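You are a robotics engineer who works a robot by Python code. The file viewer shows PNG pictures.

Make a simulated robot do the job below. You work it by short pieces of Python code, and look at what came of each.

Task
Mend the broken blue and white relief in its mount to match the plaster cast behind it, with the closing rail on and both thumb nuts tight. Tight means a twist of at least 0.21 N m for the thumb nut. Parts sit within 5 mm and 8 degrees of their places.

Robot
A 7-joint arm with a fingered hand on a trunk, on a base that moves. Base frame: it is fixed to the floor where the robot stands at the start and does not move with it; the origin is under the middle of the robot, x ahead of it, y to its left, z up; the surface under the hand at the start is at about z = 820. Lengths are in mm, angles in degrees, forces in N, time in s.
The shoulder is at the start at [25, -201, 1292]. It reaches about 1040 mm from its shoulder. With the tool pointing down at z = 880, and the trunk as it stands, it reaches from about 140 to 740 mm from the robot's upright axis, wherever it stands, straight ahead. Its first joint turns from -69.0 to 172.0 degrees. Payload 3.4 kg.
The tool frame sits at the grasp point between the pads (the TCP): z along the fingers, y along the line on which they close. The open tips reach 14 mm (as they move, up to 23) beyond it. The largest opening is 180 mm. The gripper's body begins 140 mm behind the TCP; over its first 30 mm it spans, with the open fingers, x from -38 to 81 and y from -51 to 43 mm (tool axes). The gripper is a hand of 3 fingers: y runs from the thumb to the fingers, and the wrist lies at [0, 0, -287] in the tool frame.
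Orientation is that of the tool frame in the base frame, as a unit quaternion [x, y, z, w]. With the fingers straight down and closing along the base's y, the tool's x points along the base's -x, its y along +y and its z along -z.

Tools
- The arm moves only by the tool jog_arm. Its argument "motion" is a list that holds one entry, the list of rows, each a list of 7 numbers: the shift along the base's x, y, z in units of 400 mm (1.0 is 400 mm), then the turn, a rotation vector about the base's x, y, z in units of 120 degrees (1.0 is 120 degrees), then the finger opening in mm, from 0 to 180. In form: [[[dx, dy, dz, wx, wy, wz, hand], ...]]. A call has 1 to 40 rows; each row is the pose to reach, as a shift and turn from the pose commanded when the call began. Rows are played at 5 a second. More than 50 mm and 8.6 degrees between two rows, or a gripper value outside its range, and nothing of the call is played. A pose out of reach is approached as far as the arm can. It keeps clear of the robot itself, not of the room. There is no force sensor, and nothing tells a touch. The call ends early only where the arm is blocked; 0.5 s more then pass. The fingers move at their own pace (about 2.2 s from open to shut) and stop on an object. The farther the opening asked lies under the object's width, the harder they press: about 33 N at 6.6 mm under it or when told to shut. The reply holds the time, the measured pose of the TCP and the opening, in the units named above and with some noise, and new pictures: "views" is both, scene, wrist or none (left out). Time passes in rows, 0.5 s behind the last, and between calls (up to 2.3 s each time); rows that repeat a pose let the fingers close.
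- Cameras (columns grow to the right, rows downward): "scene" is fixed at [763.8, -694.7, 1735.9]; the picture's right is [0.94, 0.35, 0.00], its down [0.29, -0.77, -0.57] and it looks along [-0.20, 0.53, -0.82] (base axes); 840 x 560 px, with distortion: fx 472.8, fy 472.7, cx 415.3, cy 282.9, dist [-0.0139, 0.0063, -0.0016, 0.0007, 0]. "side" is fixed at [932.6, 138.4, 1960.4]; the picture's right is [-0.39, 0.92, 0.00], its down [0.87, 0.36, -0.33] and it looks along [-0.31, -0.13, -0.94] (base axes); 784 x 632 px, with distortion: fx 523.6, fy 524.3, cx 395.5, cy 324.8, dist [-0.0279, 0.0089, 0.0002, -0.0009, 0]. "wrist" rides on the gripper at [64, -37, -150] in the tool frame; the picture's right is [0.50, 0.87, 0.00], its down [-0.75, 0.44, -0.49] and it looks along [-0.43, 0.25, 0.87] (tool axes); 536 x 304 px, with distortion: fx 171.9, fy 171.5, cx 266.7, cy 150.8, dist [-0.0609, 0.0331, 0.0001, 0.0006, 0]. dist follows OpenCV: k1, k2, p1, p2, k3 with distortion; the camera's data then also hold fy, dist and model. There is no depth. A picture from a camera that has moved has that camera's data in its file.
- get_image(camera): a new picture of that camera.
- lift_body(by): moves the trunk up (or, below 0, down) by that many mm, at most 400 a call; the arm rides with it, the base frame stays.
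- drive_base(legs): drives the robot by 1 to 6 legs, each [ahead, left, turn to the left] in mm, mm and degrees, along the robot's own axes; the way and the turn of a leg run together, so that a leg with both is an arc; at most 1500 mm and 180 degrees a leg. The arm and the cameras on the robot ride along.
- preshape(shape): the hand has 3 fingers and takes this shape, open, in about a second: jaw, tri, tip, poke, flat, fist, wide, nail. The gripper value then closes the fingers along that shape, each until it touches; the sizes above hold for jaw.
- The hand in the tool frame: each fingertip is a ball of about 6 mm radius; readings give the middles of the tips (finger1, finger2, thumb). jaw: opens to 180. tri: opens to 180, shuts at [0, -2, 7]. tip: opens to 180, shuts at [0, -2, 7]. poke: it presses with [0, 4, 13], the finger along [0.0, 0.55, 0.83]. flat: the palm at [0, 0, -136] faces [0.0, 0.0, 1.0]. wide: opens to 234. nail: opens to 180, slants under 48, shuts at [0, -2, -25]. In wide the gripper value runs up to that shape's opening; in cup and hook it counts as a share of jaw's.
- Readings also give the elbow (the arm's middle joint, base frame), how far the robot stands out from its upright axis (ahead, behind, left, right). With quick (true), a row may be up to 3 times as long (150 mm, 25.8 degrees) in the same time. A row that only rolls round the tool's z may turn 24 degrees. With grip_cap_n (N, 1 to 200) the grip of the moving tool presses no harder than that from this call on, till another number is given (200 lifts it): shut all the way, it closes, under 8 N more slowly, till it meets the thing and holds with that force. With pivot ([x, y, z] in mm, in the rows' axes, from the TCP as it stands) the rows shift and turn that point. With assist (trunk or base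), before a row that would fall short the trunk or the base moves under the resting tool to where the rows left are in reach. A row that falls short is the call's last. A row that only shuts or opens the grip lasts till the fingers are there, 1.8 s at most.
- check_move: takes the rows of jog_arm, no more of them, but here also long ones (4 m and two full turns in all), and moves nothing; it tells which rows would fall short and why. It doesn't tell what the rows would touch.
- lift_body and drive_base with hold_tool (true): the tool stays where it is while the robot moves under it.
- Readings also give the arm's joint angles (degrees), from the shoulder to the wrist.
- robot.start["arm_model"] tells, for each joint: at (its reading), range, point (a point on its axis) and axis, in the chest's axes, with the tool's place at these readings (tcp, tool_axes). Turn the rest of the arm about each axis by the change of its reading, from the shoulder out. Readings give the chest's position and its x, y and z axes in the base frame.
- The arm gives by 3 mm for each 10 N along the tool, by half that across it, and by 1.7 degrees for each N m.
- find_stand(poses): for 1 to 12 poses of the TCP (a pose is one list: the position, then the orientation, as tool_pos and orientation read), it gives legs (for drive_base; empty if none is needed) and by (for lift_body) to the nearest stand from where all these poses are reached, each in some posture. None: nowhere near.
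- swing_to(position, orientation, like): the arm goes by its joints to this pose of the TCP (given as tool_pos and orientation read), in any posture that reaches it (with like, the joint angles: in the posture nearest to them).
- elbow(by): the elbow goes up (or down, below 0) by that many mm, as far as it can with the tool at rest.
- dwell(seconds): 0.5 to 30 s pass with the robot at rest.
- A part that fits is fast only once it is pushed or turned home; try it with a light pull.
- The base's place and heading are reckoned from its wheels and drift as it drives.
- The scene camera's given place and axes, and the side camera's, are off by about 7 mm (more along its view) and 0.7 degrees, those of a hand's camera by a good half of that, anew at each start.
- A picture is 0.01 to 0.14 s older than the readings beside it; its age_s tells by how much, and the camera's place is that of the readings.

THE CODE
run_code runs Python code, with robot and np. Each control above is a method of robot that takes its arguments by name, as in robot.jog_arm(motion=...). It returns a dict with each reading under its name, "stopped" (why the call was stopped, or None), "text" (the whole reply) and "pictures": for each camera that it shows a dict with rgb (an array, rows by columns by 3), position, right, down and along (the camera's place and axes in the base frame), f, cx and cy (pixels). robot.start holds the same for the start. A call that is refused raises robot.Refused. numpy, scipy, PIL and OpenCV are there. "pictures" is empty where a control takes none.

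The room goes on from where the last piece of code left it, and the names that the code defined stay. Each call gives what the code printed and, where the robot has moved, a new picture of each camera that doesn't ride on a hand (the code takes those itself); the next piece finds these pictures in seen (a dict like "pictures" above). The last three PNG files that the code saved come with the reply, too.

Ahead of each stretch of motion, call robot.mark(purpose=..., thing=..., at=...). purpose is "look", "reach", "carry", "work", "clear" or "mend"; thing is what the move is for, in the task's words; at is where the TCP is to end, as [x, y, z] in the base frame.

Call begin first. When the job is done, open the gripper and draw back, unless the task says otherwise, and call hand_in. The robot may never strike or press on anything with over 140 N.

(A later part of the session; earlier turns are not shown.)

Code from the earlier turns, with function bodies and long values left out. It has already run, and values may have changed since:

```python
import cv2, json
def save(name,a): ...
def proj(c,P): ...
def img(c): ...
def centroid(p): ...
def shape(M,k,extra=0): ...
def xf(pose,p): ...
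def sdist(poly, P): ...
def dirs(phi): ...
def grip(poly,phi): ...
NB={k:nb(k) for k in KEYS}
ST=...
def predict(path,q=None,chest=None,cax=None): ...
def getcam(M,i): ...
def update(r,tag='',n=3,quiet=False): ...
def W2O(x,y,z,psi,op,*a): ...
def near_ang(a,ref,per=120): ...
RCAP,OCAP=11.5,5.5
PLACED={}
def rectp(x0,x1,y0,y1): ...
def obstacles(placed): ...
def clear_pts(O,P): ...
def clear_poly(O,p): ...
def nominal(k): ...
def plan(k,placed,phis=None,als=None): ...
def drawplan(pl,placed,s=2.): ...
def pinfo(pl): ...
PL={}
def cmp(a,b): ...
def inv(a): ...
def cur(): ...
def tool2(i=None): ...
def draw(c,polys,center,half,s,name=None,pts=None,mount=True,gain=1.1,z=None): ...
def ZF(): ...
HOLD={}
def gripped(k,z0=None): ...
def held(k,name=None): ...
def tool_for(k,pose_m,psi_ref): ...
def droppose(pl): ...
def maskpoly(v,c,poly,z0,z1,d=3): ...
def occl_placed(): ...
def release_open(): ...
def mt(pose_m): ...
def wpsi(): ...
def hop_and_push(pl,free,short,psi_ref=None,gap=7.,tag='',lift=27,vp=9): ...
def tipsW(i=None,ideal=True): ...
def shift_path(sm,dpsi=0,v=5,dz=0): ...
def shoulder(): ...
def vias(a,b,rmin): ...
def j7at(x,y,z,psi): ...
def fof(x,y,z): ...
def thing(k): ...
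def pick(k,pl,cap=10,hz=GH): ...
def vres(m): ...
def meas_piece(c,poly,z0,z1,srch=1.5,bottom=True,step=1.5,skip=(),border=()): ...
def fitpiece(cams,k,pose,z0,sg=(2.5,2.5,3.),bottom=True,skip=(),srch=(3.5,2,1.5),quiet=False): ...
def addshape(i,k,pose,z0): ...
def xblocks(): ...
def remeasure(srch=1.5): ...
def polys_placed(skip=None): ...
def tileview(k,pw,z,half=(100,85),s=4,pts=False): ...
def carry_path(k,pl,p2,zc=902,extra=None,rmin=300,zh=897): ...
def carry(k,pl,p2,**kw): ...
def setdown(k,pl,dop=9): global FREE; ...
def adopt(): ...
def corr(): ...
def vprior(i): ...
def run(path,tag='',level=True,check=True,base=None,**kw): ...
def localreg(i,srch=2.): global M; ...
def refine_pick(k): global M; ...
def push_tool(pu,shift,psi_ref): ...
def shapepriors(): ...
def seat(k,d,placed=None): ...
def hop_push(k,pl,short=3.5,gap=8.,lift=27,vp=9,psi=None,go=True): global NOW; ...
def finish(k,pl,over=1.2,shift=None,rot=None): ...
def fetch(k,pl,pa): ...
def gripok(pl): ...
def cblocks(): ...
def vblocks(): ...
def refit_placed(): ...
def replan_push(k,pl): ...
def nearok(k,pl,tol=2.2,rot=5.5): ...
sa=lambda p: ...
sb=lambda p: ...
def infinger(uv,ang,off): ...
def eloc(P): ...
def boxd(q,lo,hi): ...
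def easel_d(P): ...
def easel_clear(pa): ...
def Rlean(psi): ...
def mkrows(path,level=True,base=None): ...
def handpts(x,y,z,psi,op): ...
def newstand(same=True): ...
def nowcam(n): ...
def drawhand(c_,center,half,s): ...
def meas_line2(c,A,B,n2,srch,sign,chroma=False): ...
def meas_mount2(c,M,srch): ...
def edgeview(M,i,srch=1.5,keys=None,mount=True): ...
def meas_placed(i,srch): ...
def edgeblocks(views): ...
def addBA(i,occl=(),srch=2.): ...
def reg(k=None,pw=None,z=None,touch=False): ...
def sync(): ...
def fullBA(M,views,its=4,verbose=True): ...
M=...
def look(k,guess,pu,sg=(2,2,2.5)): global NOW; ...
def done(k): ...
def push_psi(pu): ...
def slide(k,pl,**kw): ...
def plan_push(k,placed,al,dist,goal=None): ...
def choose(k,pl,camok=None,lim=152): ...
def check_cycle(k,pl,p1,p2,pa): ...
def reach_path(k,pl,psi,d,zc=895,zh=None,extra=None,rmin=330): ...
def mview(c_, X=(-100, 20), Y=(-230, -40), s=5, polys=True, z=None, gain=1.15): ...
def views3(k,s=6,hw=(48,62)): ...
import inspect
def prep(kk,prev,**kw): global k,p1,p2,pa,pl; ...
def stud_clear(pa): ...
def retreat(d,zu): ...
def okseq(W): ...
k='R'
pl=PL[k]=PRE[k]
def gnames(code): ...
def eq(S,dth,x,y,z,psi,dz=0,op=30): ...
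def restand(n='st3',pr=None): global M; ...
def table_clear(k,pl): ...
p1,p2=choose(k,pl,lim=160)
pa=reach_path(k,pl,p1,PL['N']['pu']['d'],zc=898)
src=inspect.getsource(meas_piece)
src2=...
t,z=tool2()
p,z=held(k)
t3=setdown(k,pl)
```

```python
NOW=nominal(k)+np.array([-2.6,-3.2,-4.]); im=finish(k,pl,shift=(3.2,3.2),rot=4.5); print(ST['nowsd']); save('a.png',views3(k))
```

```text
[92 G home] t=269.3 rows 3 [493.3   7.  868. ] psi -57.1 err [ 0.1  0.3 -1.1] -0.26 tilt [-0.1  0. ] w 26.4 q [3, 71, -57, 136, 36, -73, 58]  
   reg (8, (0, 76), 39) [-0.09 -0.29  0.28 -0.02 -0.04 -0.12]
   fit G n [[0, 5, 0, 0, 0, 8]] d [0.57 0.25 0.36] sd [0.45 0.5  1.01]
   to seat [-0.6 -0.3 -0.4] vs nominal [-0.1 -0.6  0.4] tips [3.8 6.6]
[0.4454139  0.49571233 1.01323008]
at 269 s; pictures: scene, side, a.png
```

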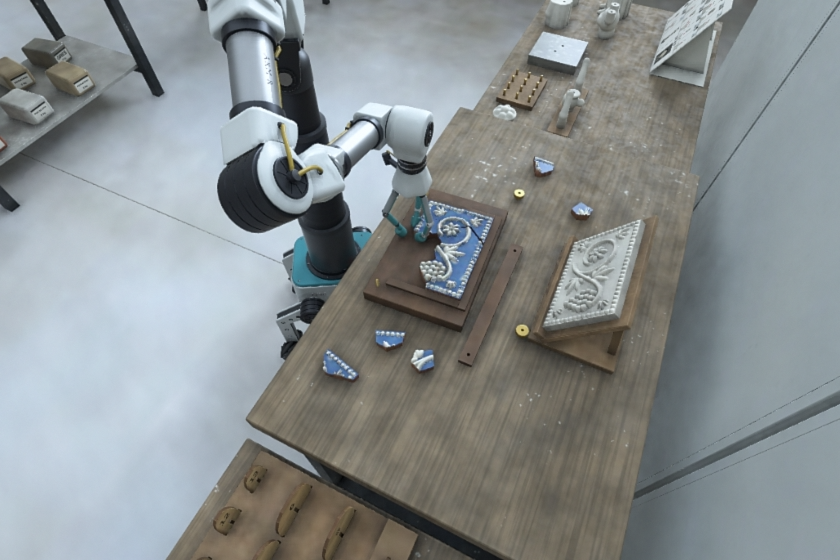

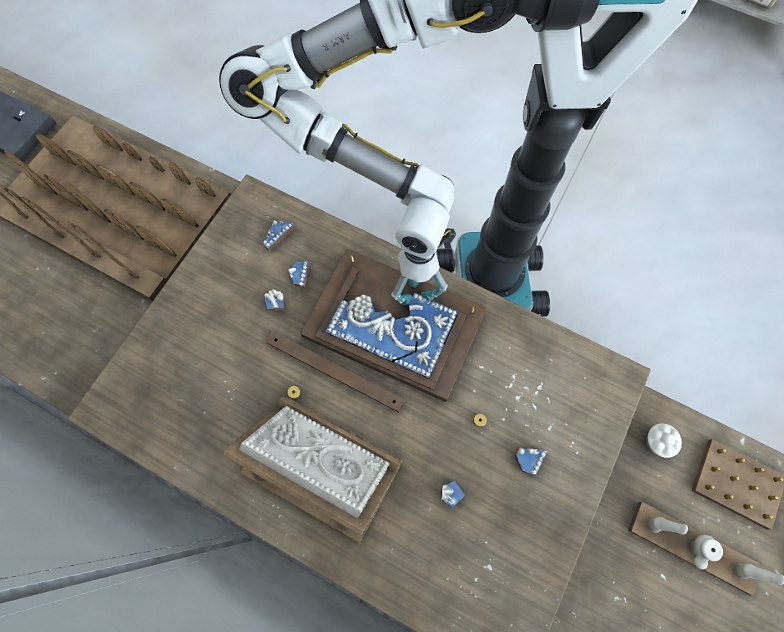

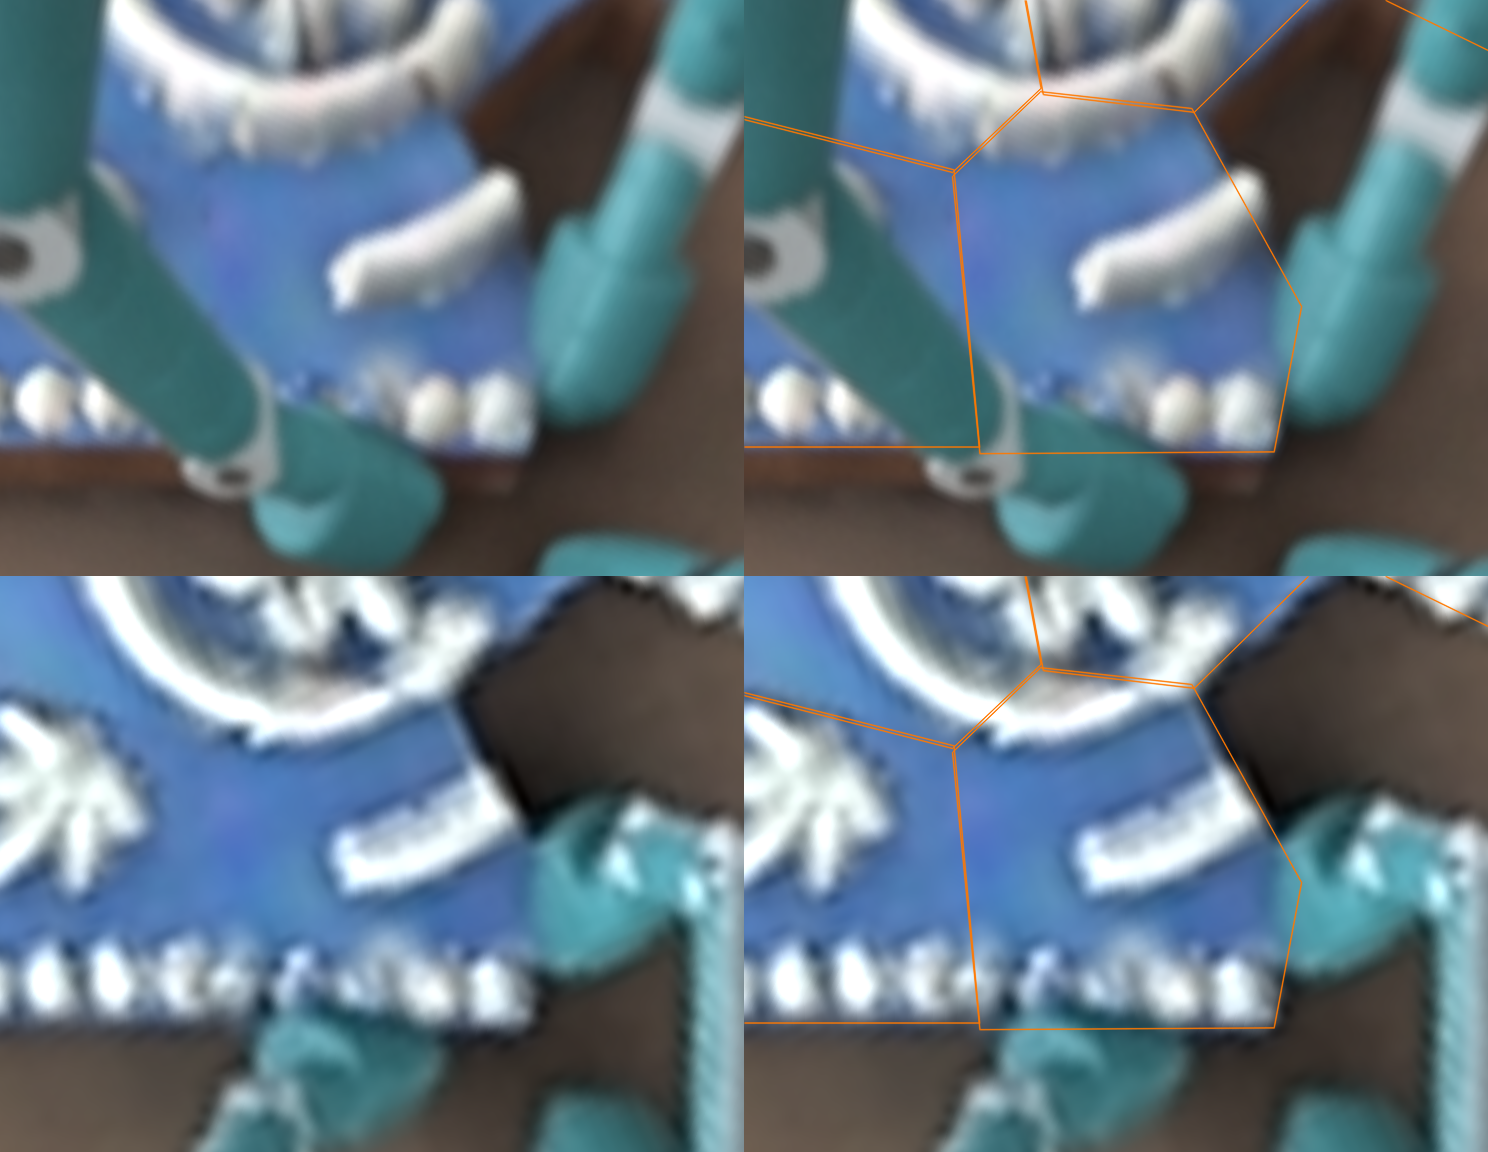

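```python
NOW=nominal(k)+np.array([-0.1,-0.5,-0.3]); done(k)
prep('F','G'); print(stud_clear(pa),table_clear(k,pl)); print(predict(pa)[::3].round()); print(pa.round())
```

```text
F al 50 dist 51 grip phi 105 r 28.4 ang 14 cv 7.9 push r 15.1 phi -130 [ 43. -19.] [-13.  13.] cl 2.5
cone (np.float64(28.64148789333875), np.float64(63.94571215129687), ['D', 'R', 'G'])
   psi options [(20.5, -17.5, 73.2, -31, -77), (22.3, -137.5, -46.8, 89, 43)] ik 0.2 0.2
   cycle of 15 : every row is in reach
13 easel 99 push psi -161.99731985659233 angs [-14.  14.  11.]
41.16970279670231 17.21964132805481
[[  3.  72. -57. 136.  36. -72.  58.   0.]
 [  2.  81. -55. 139.  41. -66.  52.   0.]
 [  0.  95. -56. 129.  52. -46.  26.   0.]
 [ -2.  99. -54. 115.  70. -36. -11.   0.]
 [ -2.  97. -53. 105.  81. -35. -31.   0.]]
[[ 491.    5.  869.  -57.   25.]
 [ 489.    4.  877.  -57.   25.]
 [ 488.    1.  892.  -57.   26.]
 [ 502.  -30.  898.  -53.   31.]
 [ 520.  -65.  898.  -48.   36.]
 [ 538. -101.  897.  -43.   42.]
 [ 556. -136.  897.  -39.   48.]
 [ 574. -172.  897.  -34.   54.]
 [ 591. -208.  894.  -29.   58.]
 [ 607. -243.  888.  -24.   58.]
 [ 619. -270.  883.  -21.   58.]
 [ 627. -287.  880.  -19.   58.]
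 [ 630. -294.  878.  -18.   58.]]
at 269 s; pictures: scene, side, b.png
```

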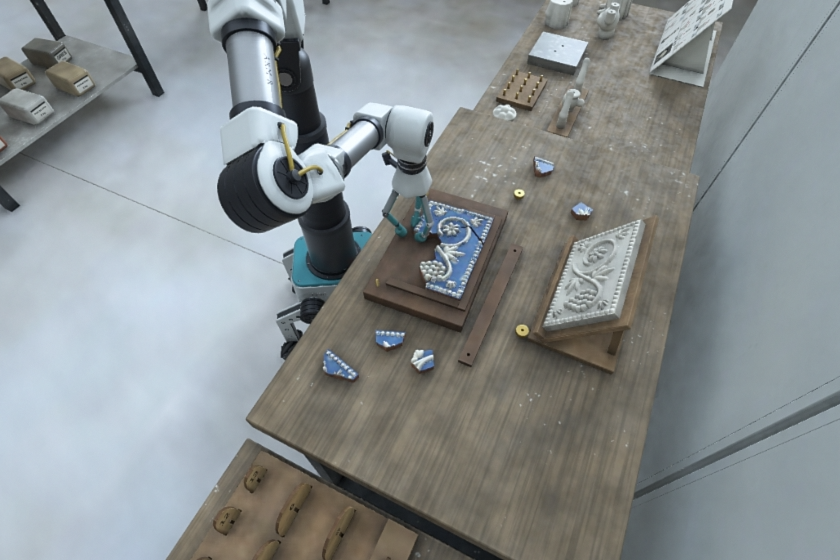

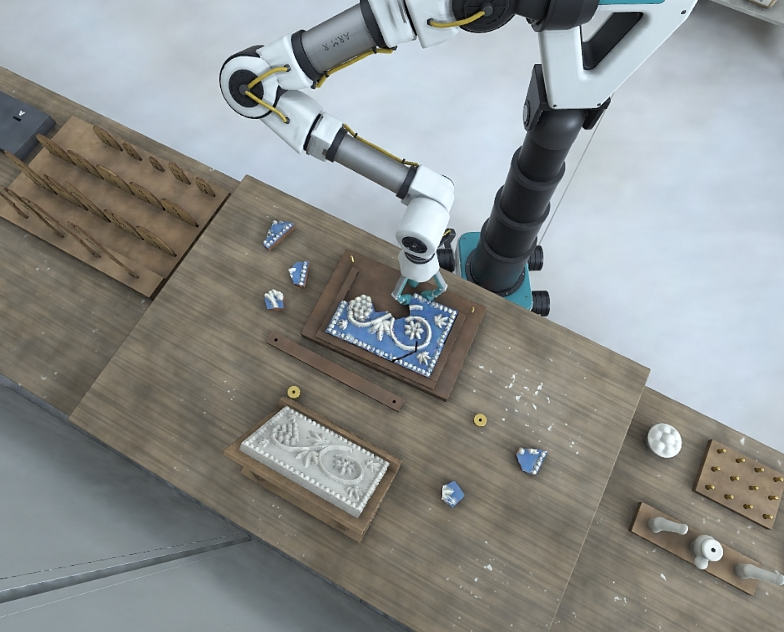

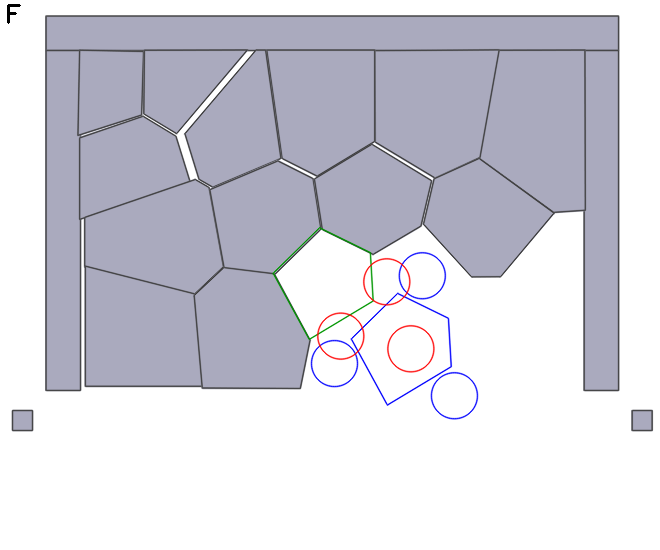

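```python
pa=reach_path(k,pl,p1,PL['G']['pu']['d'],zc=898)
t1=fetch(k,pl,pa); restand(); print(gripok(pl)); save('a.png',t1)
if gripok(pl):
    print(stud_clear(carry_path(k,pl,p2,zc=905,zh=900)[0]))
    t2=carry(k,pl,p2,zc=905,zh=900); save('b.png',t2); print(tool2(),tool_for(k,droppose(pl),wpsi()))
    tt=tool_for(k,droppose(pl),wpsi()); caps=xf(inv(M['mount']),tt[:2]+(ST['width']/2+6+4+OCAP)*dirs(tt[2]+30)); print('cap clearance when open',(clear_pts(obstacles(PLACED),caps)-RCAP).round(1))
```

```text
[93 over F] t=272.4 rows 13 [ 629.7 -293.7  878.5] psi -17.3 err [-0.3  0.1  0. ] 0.33 tilt [ 0.2 -0.1] w 57.6 q [-4, 99, -53, 107, 79, -34, -29]  
   pick view (3, (83, 70), 0) v [ 1.72 -0.76 -0.58  0.04  0.08 -0.  ] shard moved [-0.18  0.11 -0.53] sd [0.07 0.07 0.24]
[94 F gripped] t=275.9 rows 8 [ 629.9 -293.4  838.2] psi -17.9 err [0.1 0.3 1.8] 0.26 tilt [ 0.  -0.1] w 42.8 q [-4, 92, -52, 102, 75, -35, -28]  
   fit F n [[13, 0, 14, 6, 9]] d [0.29 0.61 1.79] sd [0.18 0.17 0.64]
   r pred 28.4, tips [26.6 26.1 25.6] dz 17.3
   stand 25 [-1.5  -3.8   0.13] [0.15 0.15 0.02]
True
51.82844563859581
[95 F over mount] t=279.7 rows 16 [517.3 -46.6 900.4] psi 71.3 err [0.1 1.  0.4] -0.3 tilt [-0.3  0.1] w 43.2 q [-4, 83, -48, 138, 43, -65, -74]  
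   reg (5, (0, 57), 38) [-0.46 -0.4   0.28  0.01  0.04 -0.05]
   fit F n [[0, 0, 15, 6, 9]] d [ 0.88 -0.32 -0.35] sd [0.18 0.24 0.61]
(array([515.4087027 , -50.91845514,  71.36625453]), np.float64(900.6566535371667)) [514.8456952  -51.19358602  72.07122943]
cap clearance when open [ 1.4 50.3  5.1]
at 280 s; pictures: scene, side, a.png, b.png
```

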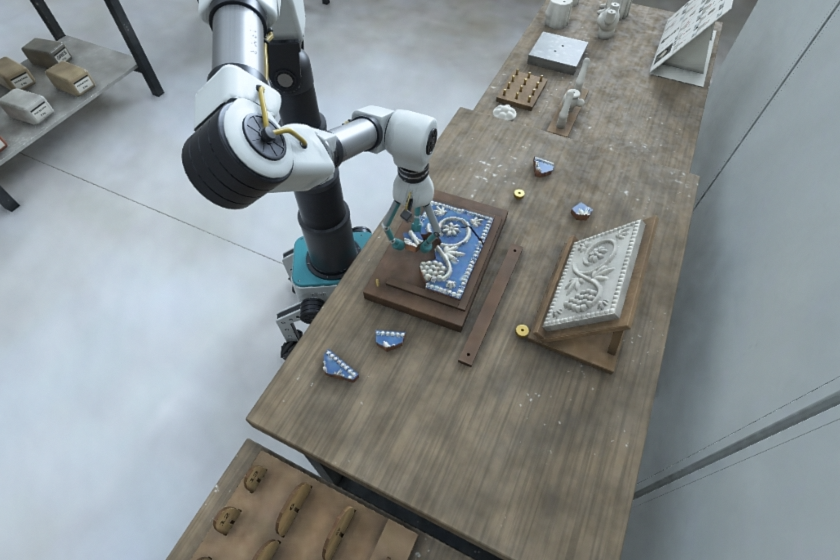

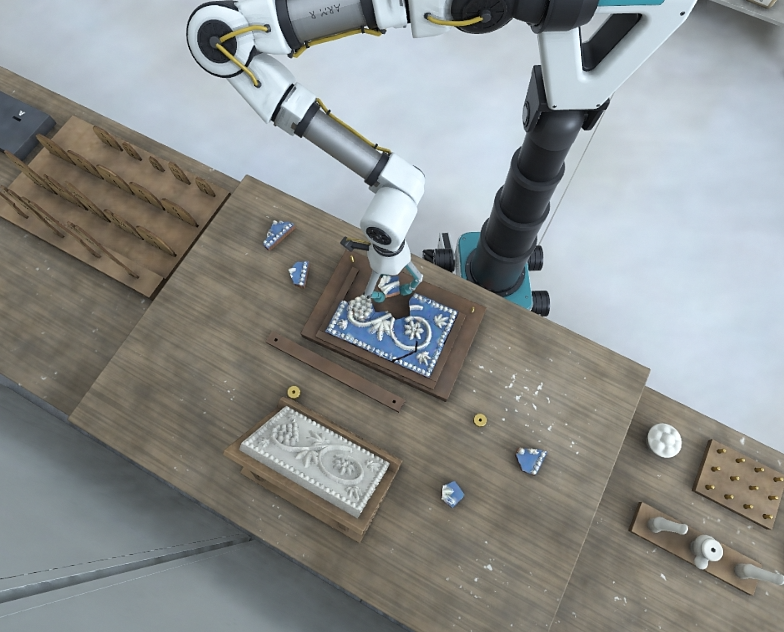

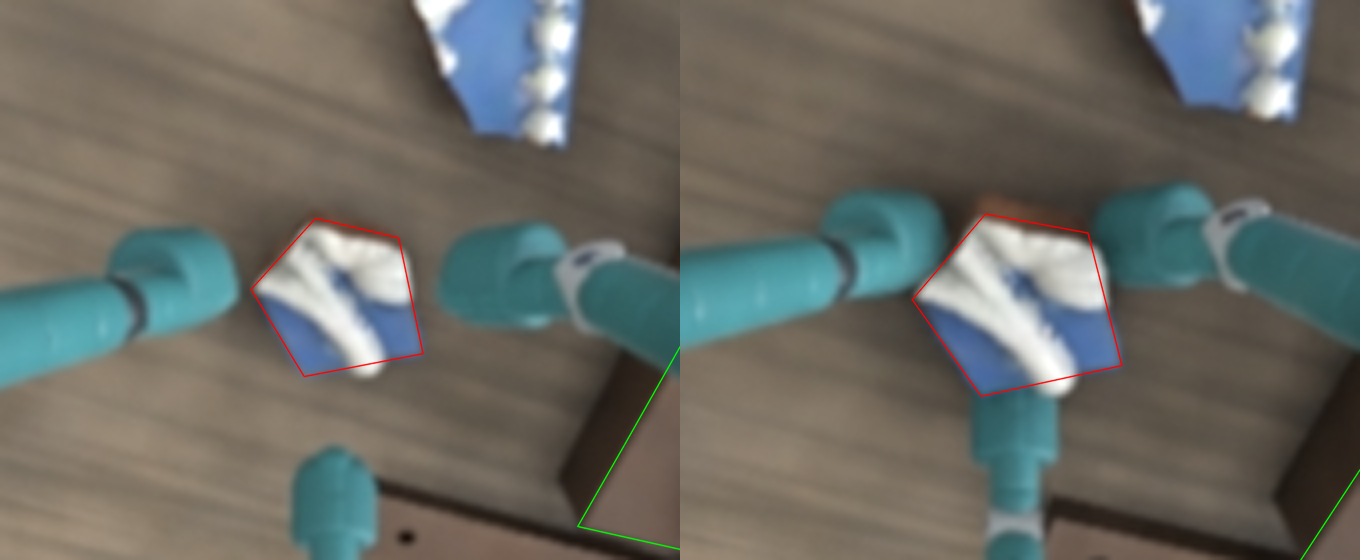

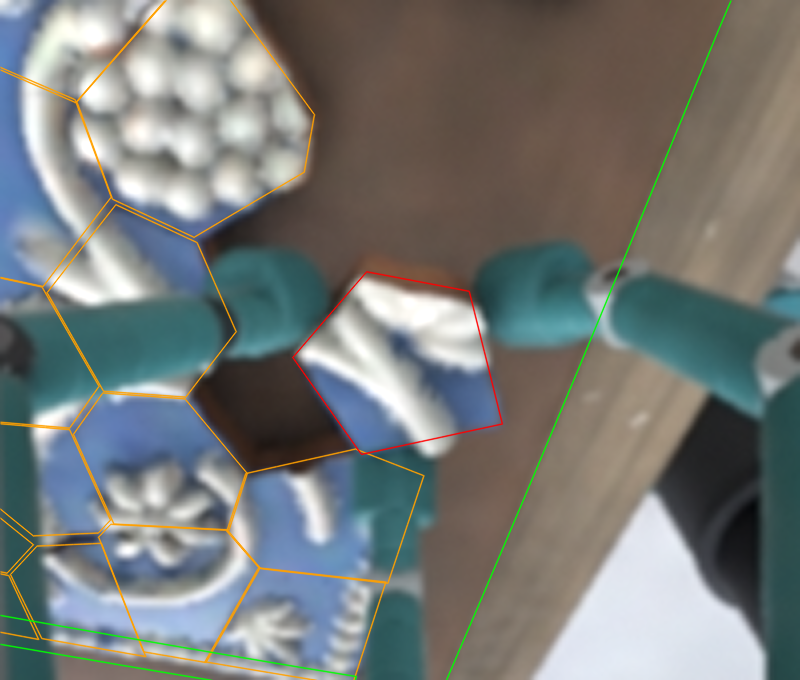

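```python
pl['dist']+=2.; t3=setdown(k,pl,dop=8); restand(); save('b.png',t3)
print(seat(k,pl['pu']['d'])-nominal(k)); replan_push(k,pl); print(seat(k,pl['pu']['d'])-nominal(k),wpsi(),push_psi(pl['pu']),ST['q'][6])
if abs(pl['al']-50)<6 and pl['pu']['cl']>1.5:
    t1=hop_push(k,pl,psi=78,short=1.5,lift=30); restand(); print(ST['nowsd'],ST['r']['elbow']); save('a.png',views3(k))
```

```text
[96 F set down] t=282.8 rows 7 [515.3 -49.5 864.5] psi 72.2 err [ 0.4 -0.7 -0.8] 0.25 tilt [ 0.3 -0.3] w 50.5 q [-5, 79, -50, 134, 38, -64, -76]  
   reg (1, (0, 55), 36) [-0.56  0.74  0.14  0.1   0.15  0.05]
   fit F n [[0, 0, 15, 6, 7]] d [ 0.17 -0.56 -0.36] sd [0.19 0.24 0.67]
   free-drop [ 0.4 -0.9 -0.1]
   stand 27 [-1.53 -3.79  0.13] [0.15 0.15 0.02]
[-0.71012091 -0.64908185  0.        ]
F al 51 dist 52 grip phi 105 r 28.4 ang 14 cv 7.9 push r 15.9 phi -130 [ 42. -20.] [-13.  14.] cl 1.9
[-0.71012091 -0.64908185  0.        ] 72.36544854319882 78.08878942343142 -75.6
[97 F slid] t=286.2 rows 15 [526.6 -37.8 868.4] psi 77.8 err [ 0.1 -0.7  0.4] -0.16 tilt [0.2 0.1] w 20.6 q [-2, 77, -50, 133, 41, -66, -83]  
   reg (1, (0, 49), 31) [ 0.02  0.54 -0.93  0.15  0.04 -0.04]
   fit F n [[0, 0, 0, 0, 0]] d [0. 0. 0.] sd [2.  2.  2.5]
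   to seat [0.9 1.2 0. ] vs nominal [-1.7 -1.8  0. ] tips [5.7 7.6]
   stand 28 [-1.52 -3.79  0.13] [0.14 0.15 0.02]
[1.999996   1.999996   2.49999219] [402.8, -339.1, 1322.7]
at 286 s; pictures: scene, side, b.png, a.png
```

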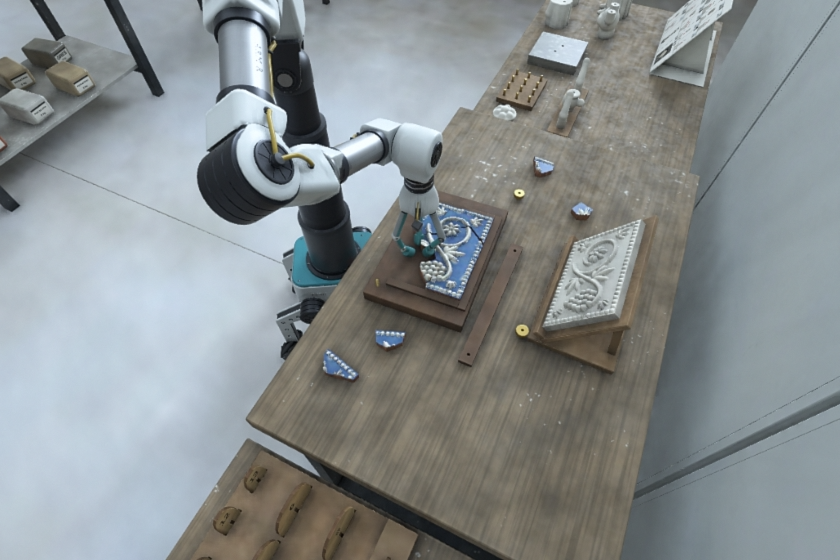

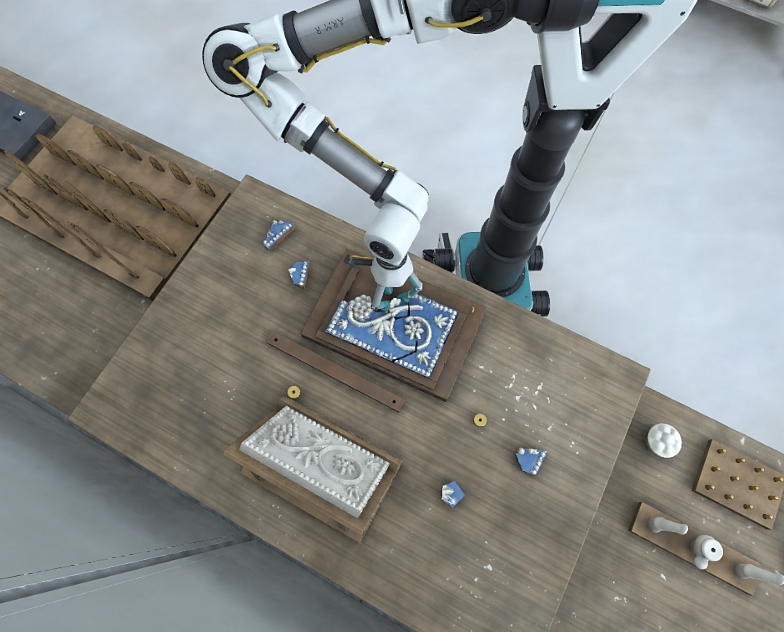

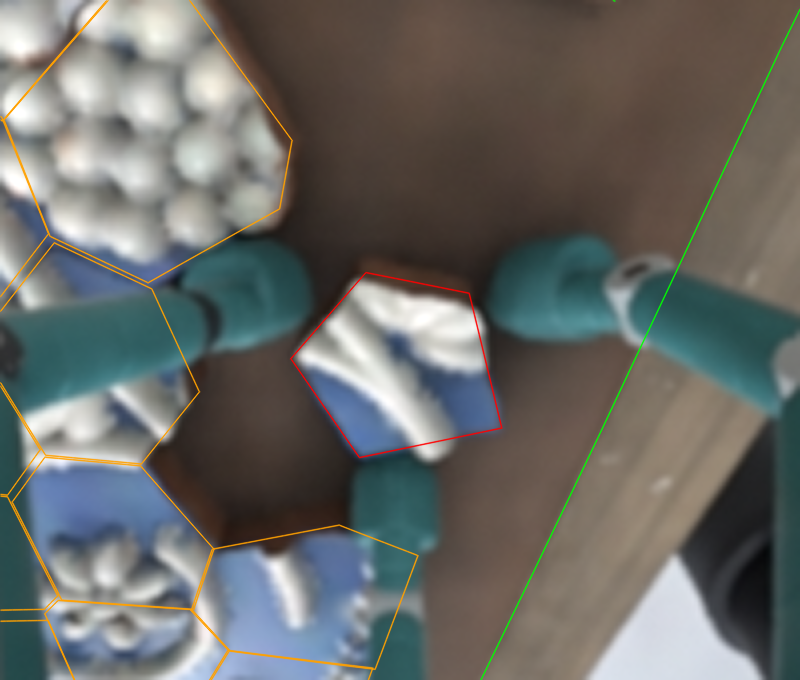

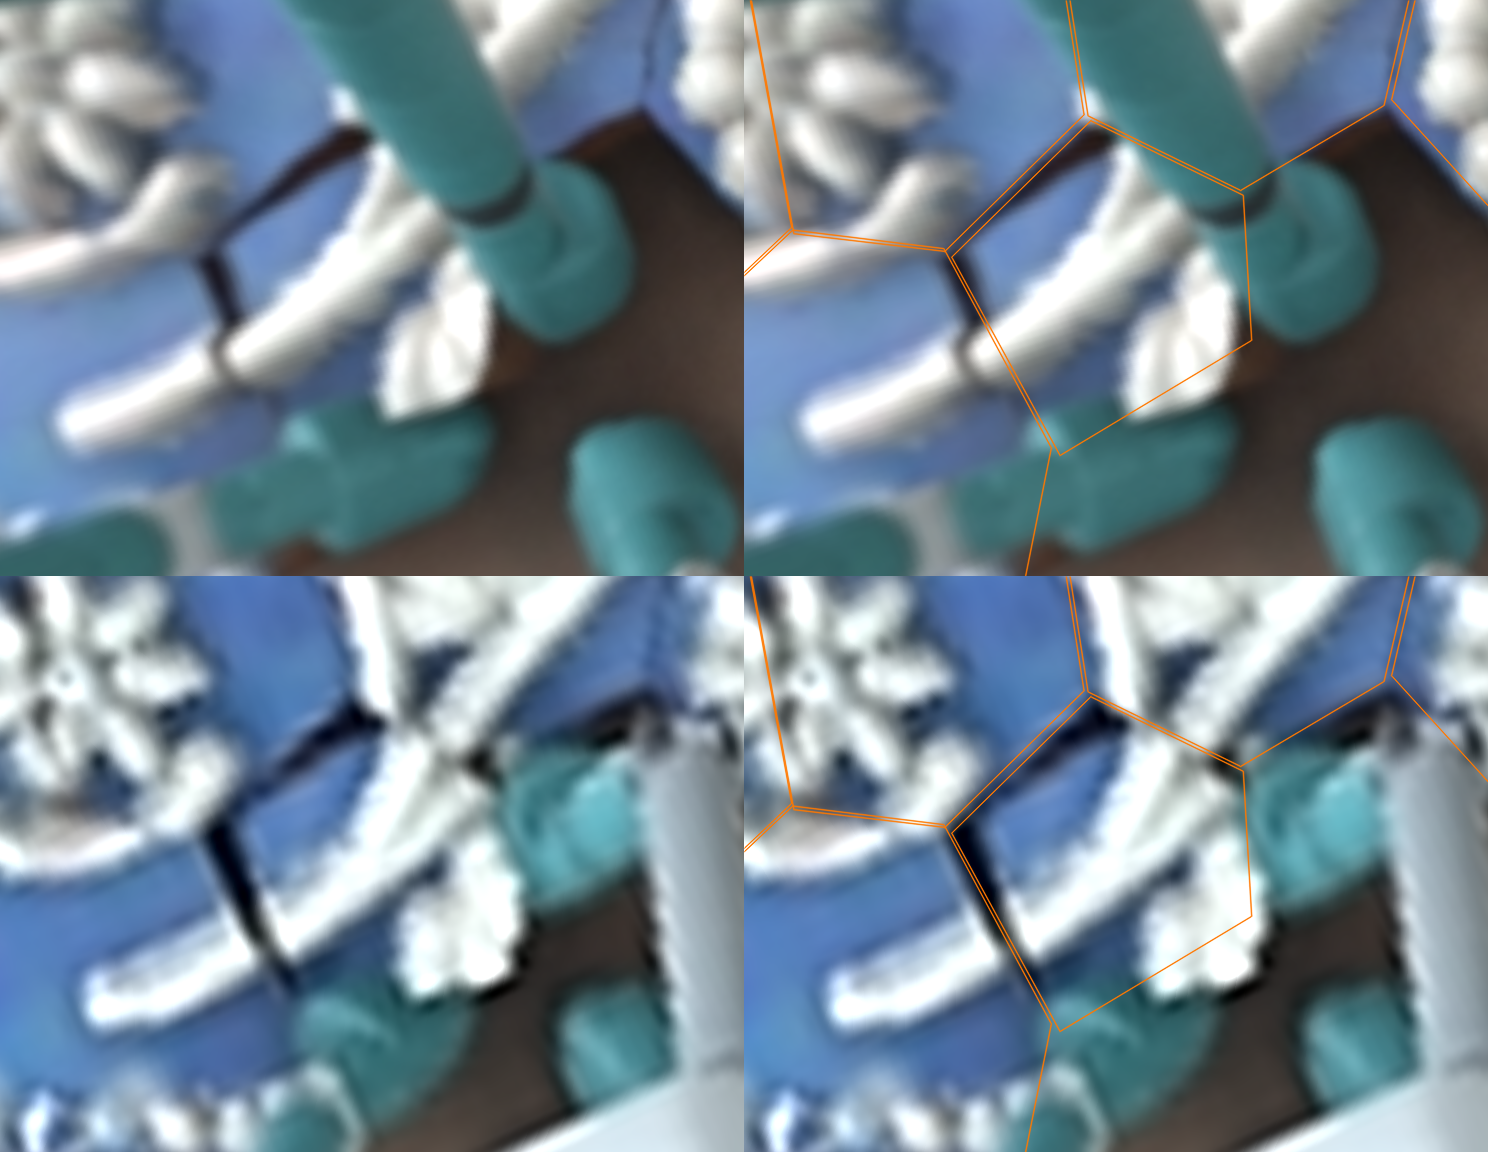

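```python
T=tipsW(); Tm=xf(inv(M['mount']),T[:,:2]); print(Tm.round(1),T[:,2]-ZF())
for o in 'DGL': print(o,sdist(xf(PLACED[o],shape(M,o)),Tm)[0].round(1))
print(xf(PLACED['D'],shape(M,'D')).round(1)); print(xf(nominal('F'),shape(M,'F')).round(1),nominal('F'))
tm=cmp(inv(M['mount']),tool2()[0]); print(tm)
c_=getcam(M,cur())
uv=proj(c_,np.r_[xf(M['mount'],np.array([-108.,-152])),ZF()+10]); print(uv)
I=img(c_); x0,y0=int(uv[0])-45,int(uv[1])-35
save('a.png',cv2.resize(I[y0:y0+70,x0:x0+90],None,fx=10,fy=10,interpolation=cv2.INTER_CUBIC))
save('b.png',mview(nowcam('scene'),(-170,-70),(-200,-80),8,True))
```

```text
[[-147.9 -163.9]
 [-143.5 -135.3]
 [-121.2 -153.5]] [12.04850681 12.68909977 11.44948603]
D [49.2 43.  20.5]
G [49.2 20.6 45.3]
L [46.9 64.9 36.4]
[[ -64.3 -117. ]
 [ -89.5 -120.9]
 [-101.9 -146.3]
 [ -87.8 -170.2]
 [ -65.1 -175.6]
 [ -46.9 -145.7]]
[[-125.3 -146.4]
 [-101.1 -145. ]
 [ -88.7 -119.6]
 [-111.4  -96.4]
 [-144.5 -114.4]] [-116.54305292 -123.74163993    0.        ]
[-137.67034798 -151.34352768   79.63825494]
[241.74994764 124.87957567]
at 286 s; pictures: a.png, b.png
```

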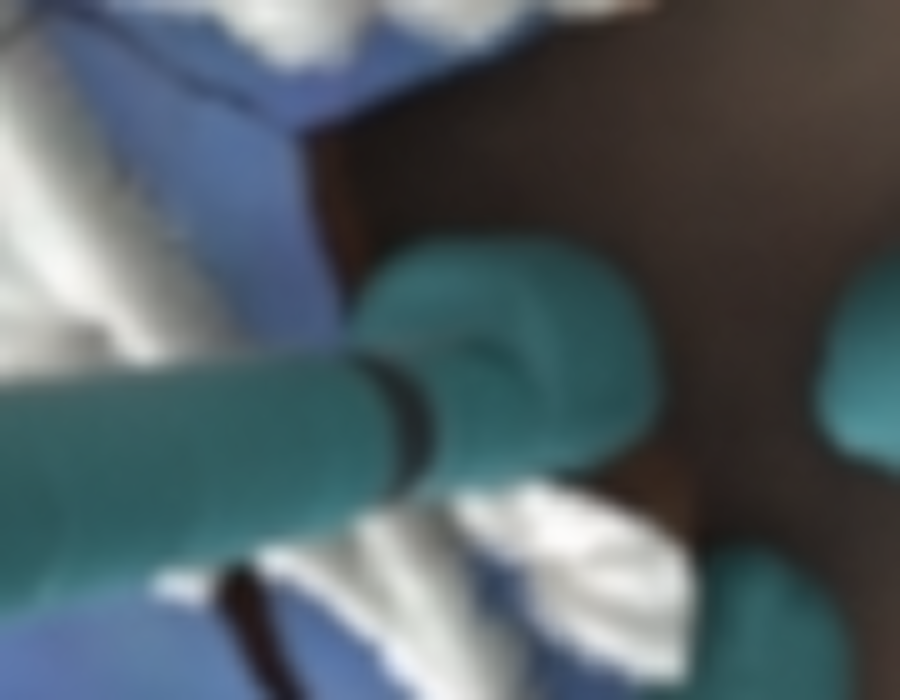

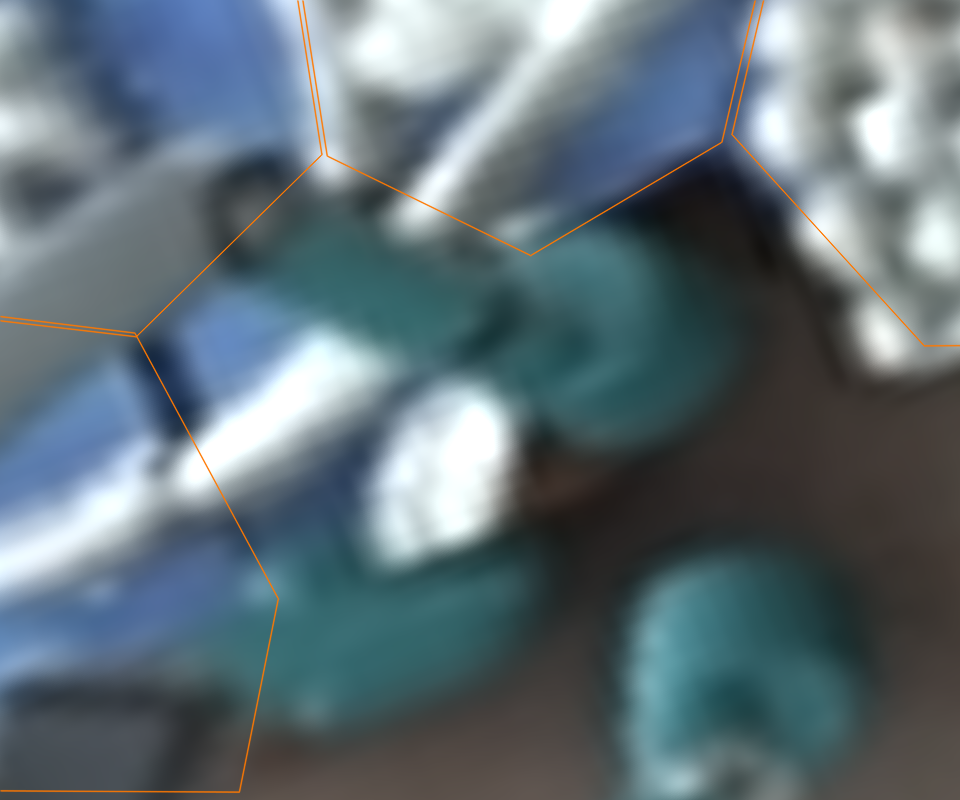

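```python
NOW=nominal(k)+np.array([-2.2,-3.0,-5.]); im=finish(k,pl,shift=(2.0,3.6),rot=3.); print(ST['nowsd']); save('a.png',views3(k))
```

```text
[98 F home] t=287.3 rows 3 [529.1 -35.2 867.7] psi 80.9 err [-0.9 -0.4  0.2] 0.14 tilt [0.1 0.2] w 20.1 q [-1, 76, -50, 133, 42, -67, -86]  
   reg (0, (0, 50), 43) [ 0.68  0.91 -0.44 -0.03  0.07  0.07]
   fit F n [[0, 0, 0, 0, 0]] d [0. 0. 0.] sd [1.  1.  1.2]
   to seat [0. 0. 0.] vs nominal [-0.7 -0.6  0. ] tips [3.6 6. ]
[0.9999995  0.9999995  1.19999914]
at 287 s; pictures: scene, side, a.png
```

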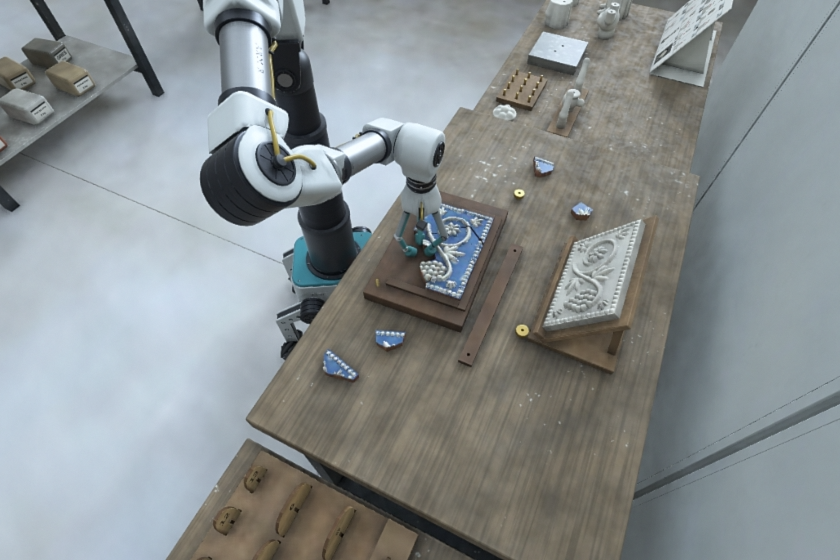

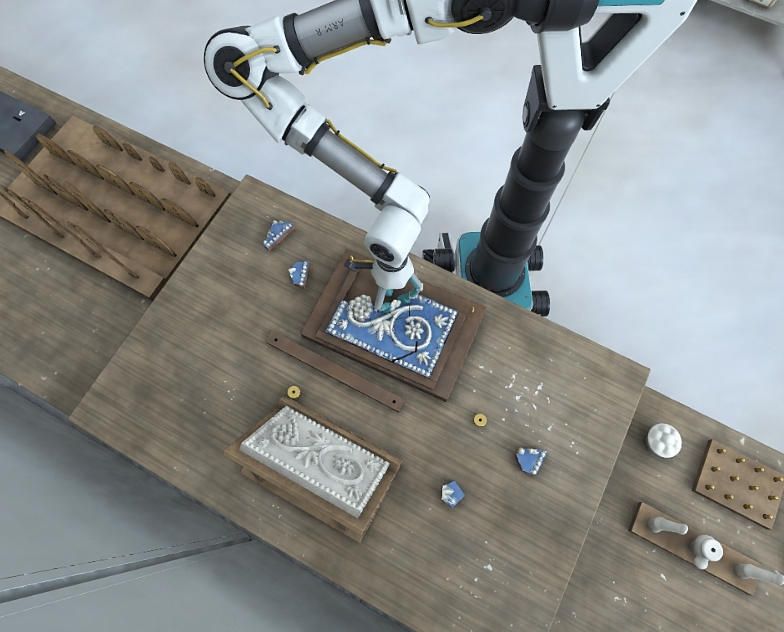

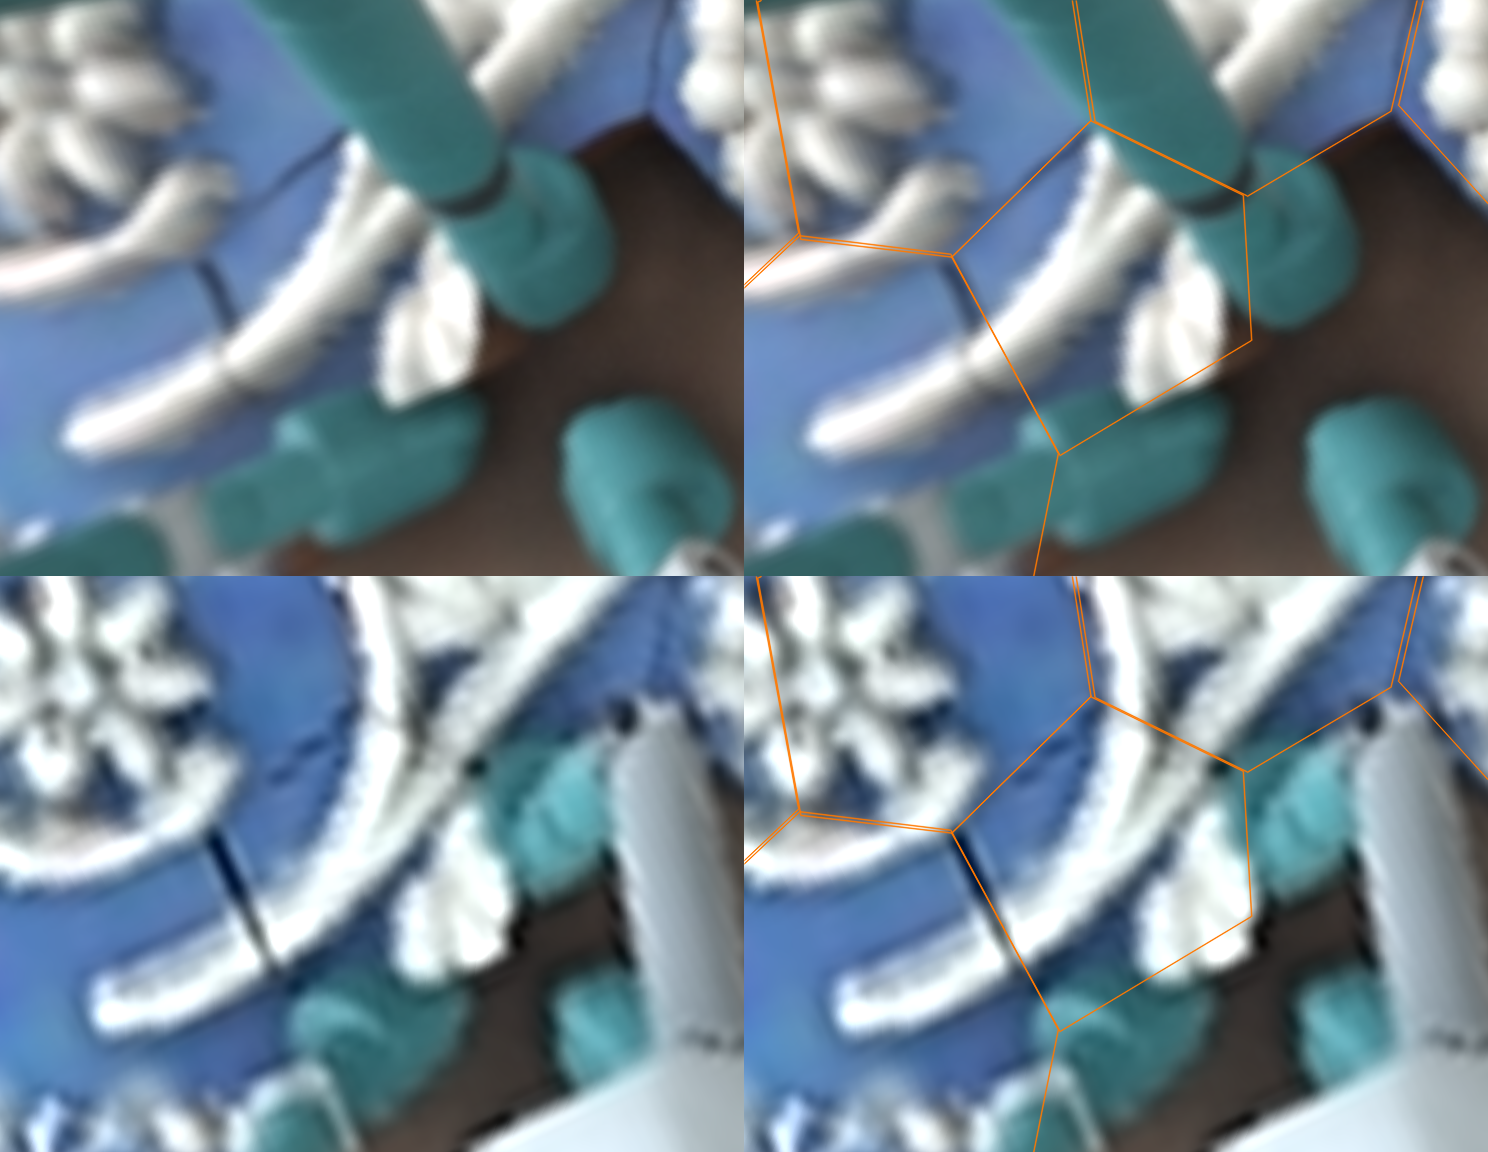

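```python
NOW=nominal(k)+np.array([-1.2,-1.3,-2.]); done(k)
prep('B','F'); print(stud_clear(pa),table_clear(k,pl)); save('b.png',drawplan(pl,PLACED,3.)); sh=shape(M,k); print(xf(nominal(k),sh).round(1),NB[k],nominal(k),centroid(xf(nominal(k),sh)))
for ph in np.arange(0,120,4.):
    g=grip(sh,ph); print(ph,g['ok'],round(g['r'],1),g['c'].round(1),g['ang'].round(),g['cv'].round(1))
```

```text
B al -26 dist 58 grip phi 22 r 27.2 ang 28 cv 17.1 push r 26.4 phi 123 [ 26. -38.] [-22.  15.] cl 1.9
cone (np.float64(-39.96285418751594), np.float64(0.0), ['K', 'L', 'right'])
   psi options [(29.4, 152.8, -9.3, -144, 10), (30.3, 32.8, -129.3, -24, 130), (48.0, -87.2, 110.7, 96, -110)] ik 0.1 0.0
   cycle of 15 : every row is in reach
14 easel 99 push psi 91.04546450863651 angs [-28.  27.  -8.]
7.7204009214688085 52.021754933630106
[[ -80.4 -250.3]
 [ -81.4 -234.5]
 [-113.2 -207.8]
 [-168.8 -234.9]
 [-168.8 -250.3]] ['K', 'L', 'O', 'near', 'right'] [-124.95848185 -235.63249379    0.        ] [-123.02582418 -234.78211077]
0.0 True 29.6 [18.6  5. ] [-40.   4. -30.] [-1.   5.9 40.8]
4.0 True 28.8 [16.8  5.2] [-46.   8. -26.] [ 2.4  9.3 40.4]
8.0 True 28.2 [15.1  5.5] [-42.  12. -22.] [ 5.7 12.6 40.1]
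12.0 True 27.7 [13.5  5.7] [-38.  16. -18.] [ 9.  15.8 39.7]
16.0 True 27.4 [11.8  5.9] [-34.  20. -14.] [12.1 18.9 39.4]
20.0 True 27.2 [10.3  6.1] [-30.  24. -10.] [15.2 21.9 39.1]
24.0 True 27.2 [8.7 6.3] [-26.  28.  -6.] [18.2 24.9 38.8]
28.0 True 27.2 [7.1 6.6] [-22.  32.  -2.] [20.4 27.9 38.4]
32.0 True 27.5 [5.5 6.8] [-18.  36.   2.] [17.3 30.9 38.1]
36.0 True 27.8 [3.9 7. ] [-14.  40.   6.] [14.1 27.8 37.8]
40.0 True 28.3 [2.2 7.2] [-10.  44.  10.] [10.9 24.6 37.5]
44.0 True 29.0 [0.5 7.5] [-6. 48. 14.] [ 7.5 21.2 37.1]
48.0 True 29.8 [-1.3  7.7] [-2. 52. 18.] [ 4.  17.7 36.7]
52.0 True 30.9 [-3.3  8. ] [ 2. 56. 22.] [ 0.2 14.  36.3]
56.0 True 31.2 [-8.5  7.3] [-60.  60.  26.] [-0.   7.8 39.3]
60.0 True 25.1 [-24.7   1.1] [-56.   4.  30.] [23.6 -5.2 31.7]
64.0 True 24.5 [-25.4  -0.4] [-52.   4.  34.] [26.4  2.8 32.1]
68.0 True 24.0 [-26.1  -1.8] [-48.   8.  38.] [29.1  5.9 32.5]
72.0 True 23.6 [-26.8  -3.1] [-44.  12.  42.] [30.   6.6 32.9]
76.0 True 23.3 [-27.4  -4.5] [-40.  16.  46.] [27.5  3.8 33.2]
80.0 True 23.2 [-28.   -5.8] [-36.  20.  50.] [25.   1.  33.6]
84.0 True 23.3 [-28.3  -7. ] [-32.   7.  54.] [22.9 -1.8 34.4]
88.0 True 24.2 [-26.4  -7.8] [-28. -21.  58.] [23.3 -4.5 37.9]
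92.0 False 26.7 [-20.2  -8.1] [-24. -39.  62.] [22.7 -7.5 40.8]
96.0 False 26.8 [-20.   -8.9] [-20. -45.  66.] [21.  -9.6 41.7]
100.0 False 23.9 [-30.  -11.2] [-16. -46.  70.] [ 19.  -12.4  42.9]
104.0 False 23.8 [-30.  -11.4] [-12. -46.  74.] [17.2  0.5 43.3]
108.0 False 24.3 [-30.  -12.1] [ -8. -19.  78.] [  5.3 -14.3  30.7]
112.0 False 24.7 [-30.  -11.9] [ -4. -19.  82.] [  3.9 -15.4  31.3]
116.0 True 30.3 [19.2  4.5] [  0. -34. -16.] [ 3.5 42.3 -0.9]
at 287 s; pictures: scene, side, b.png
```

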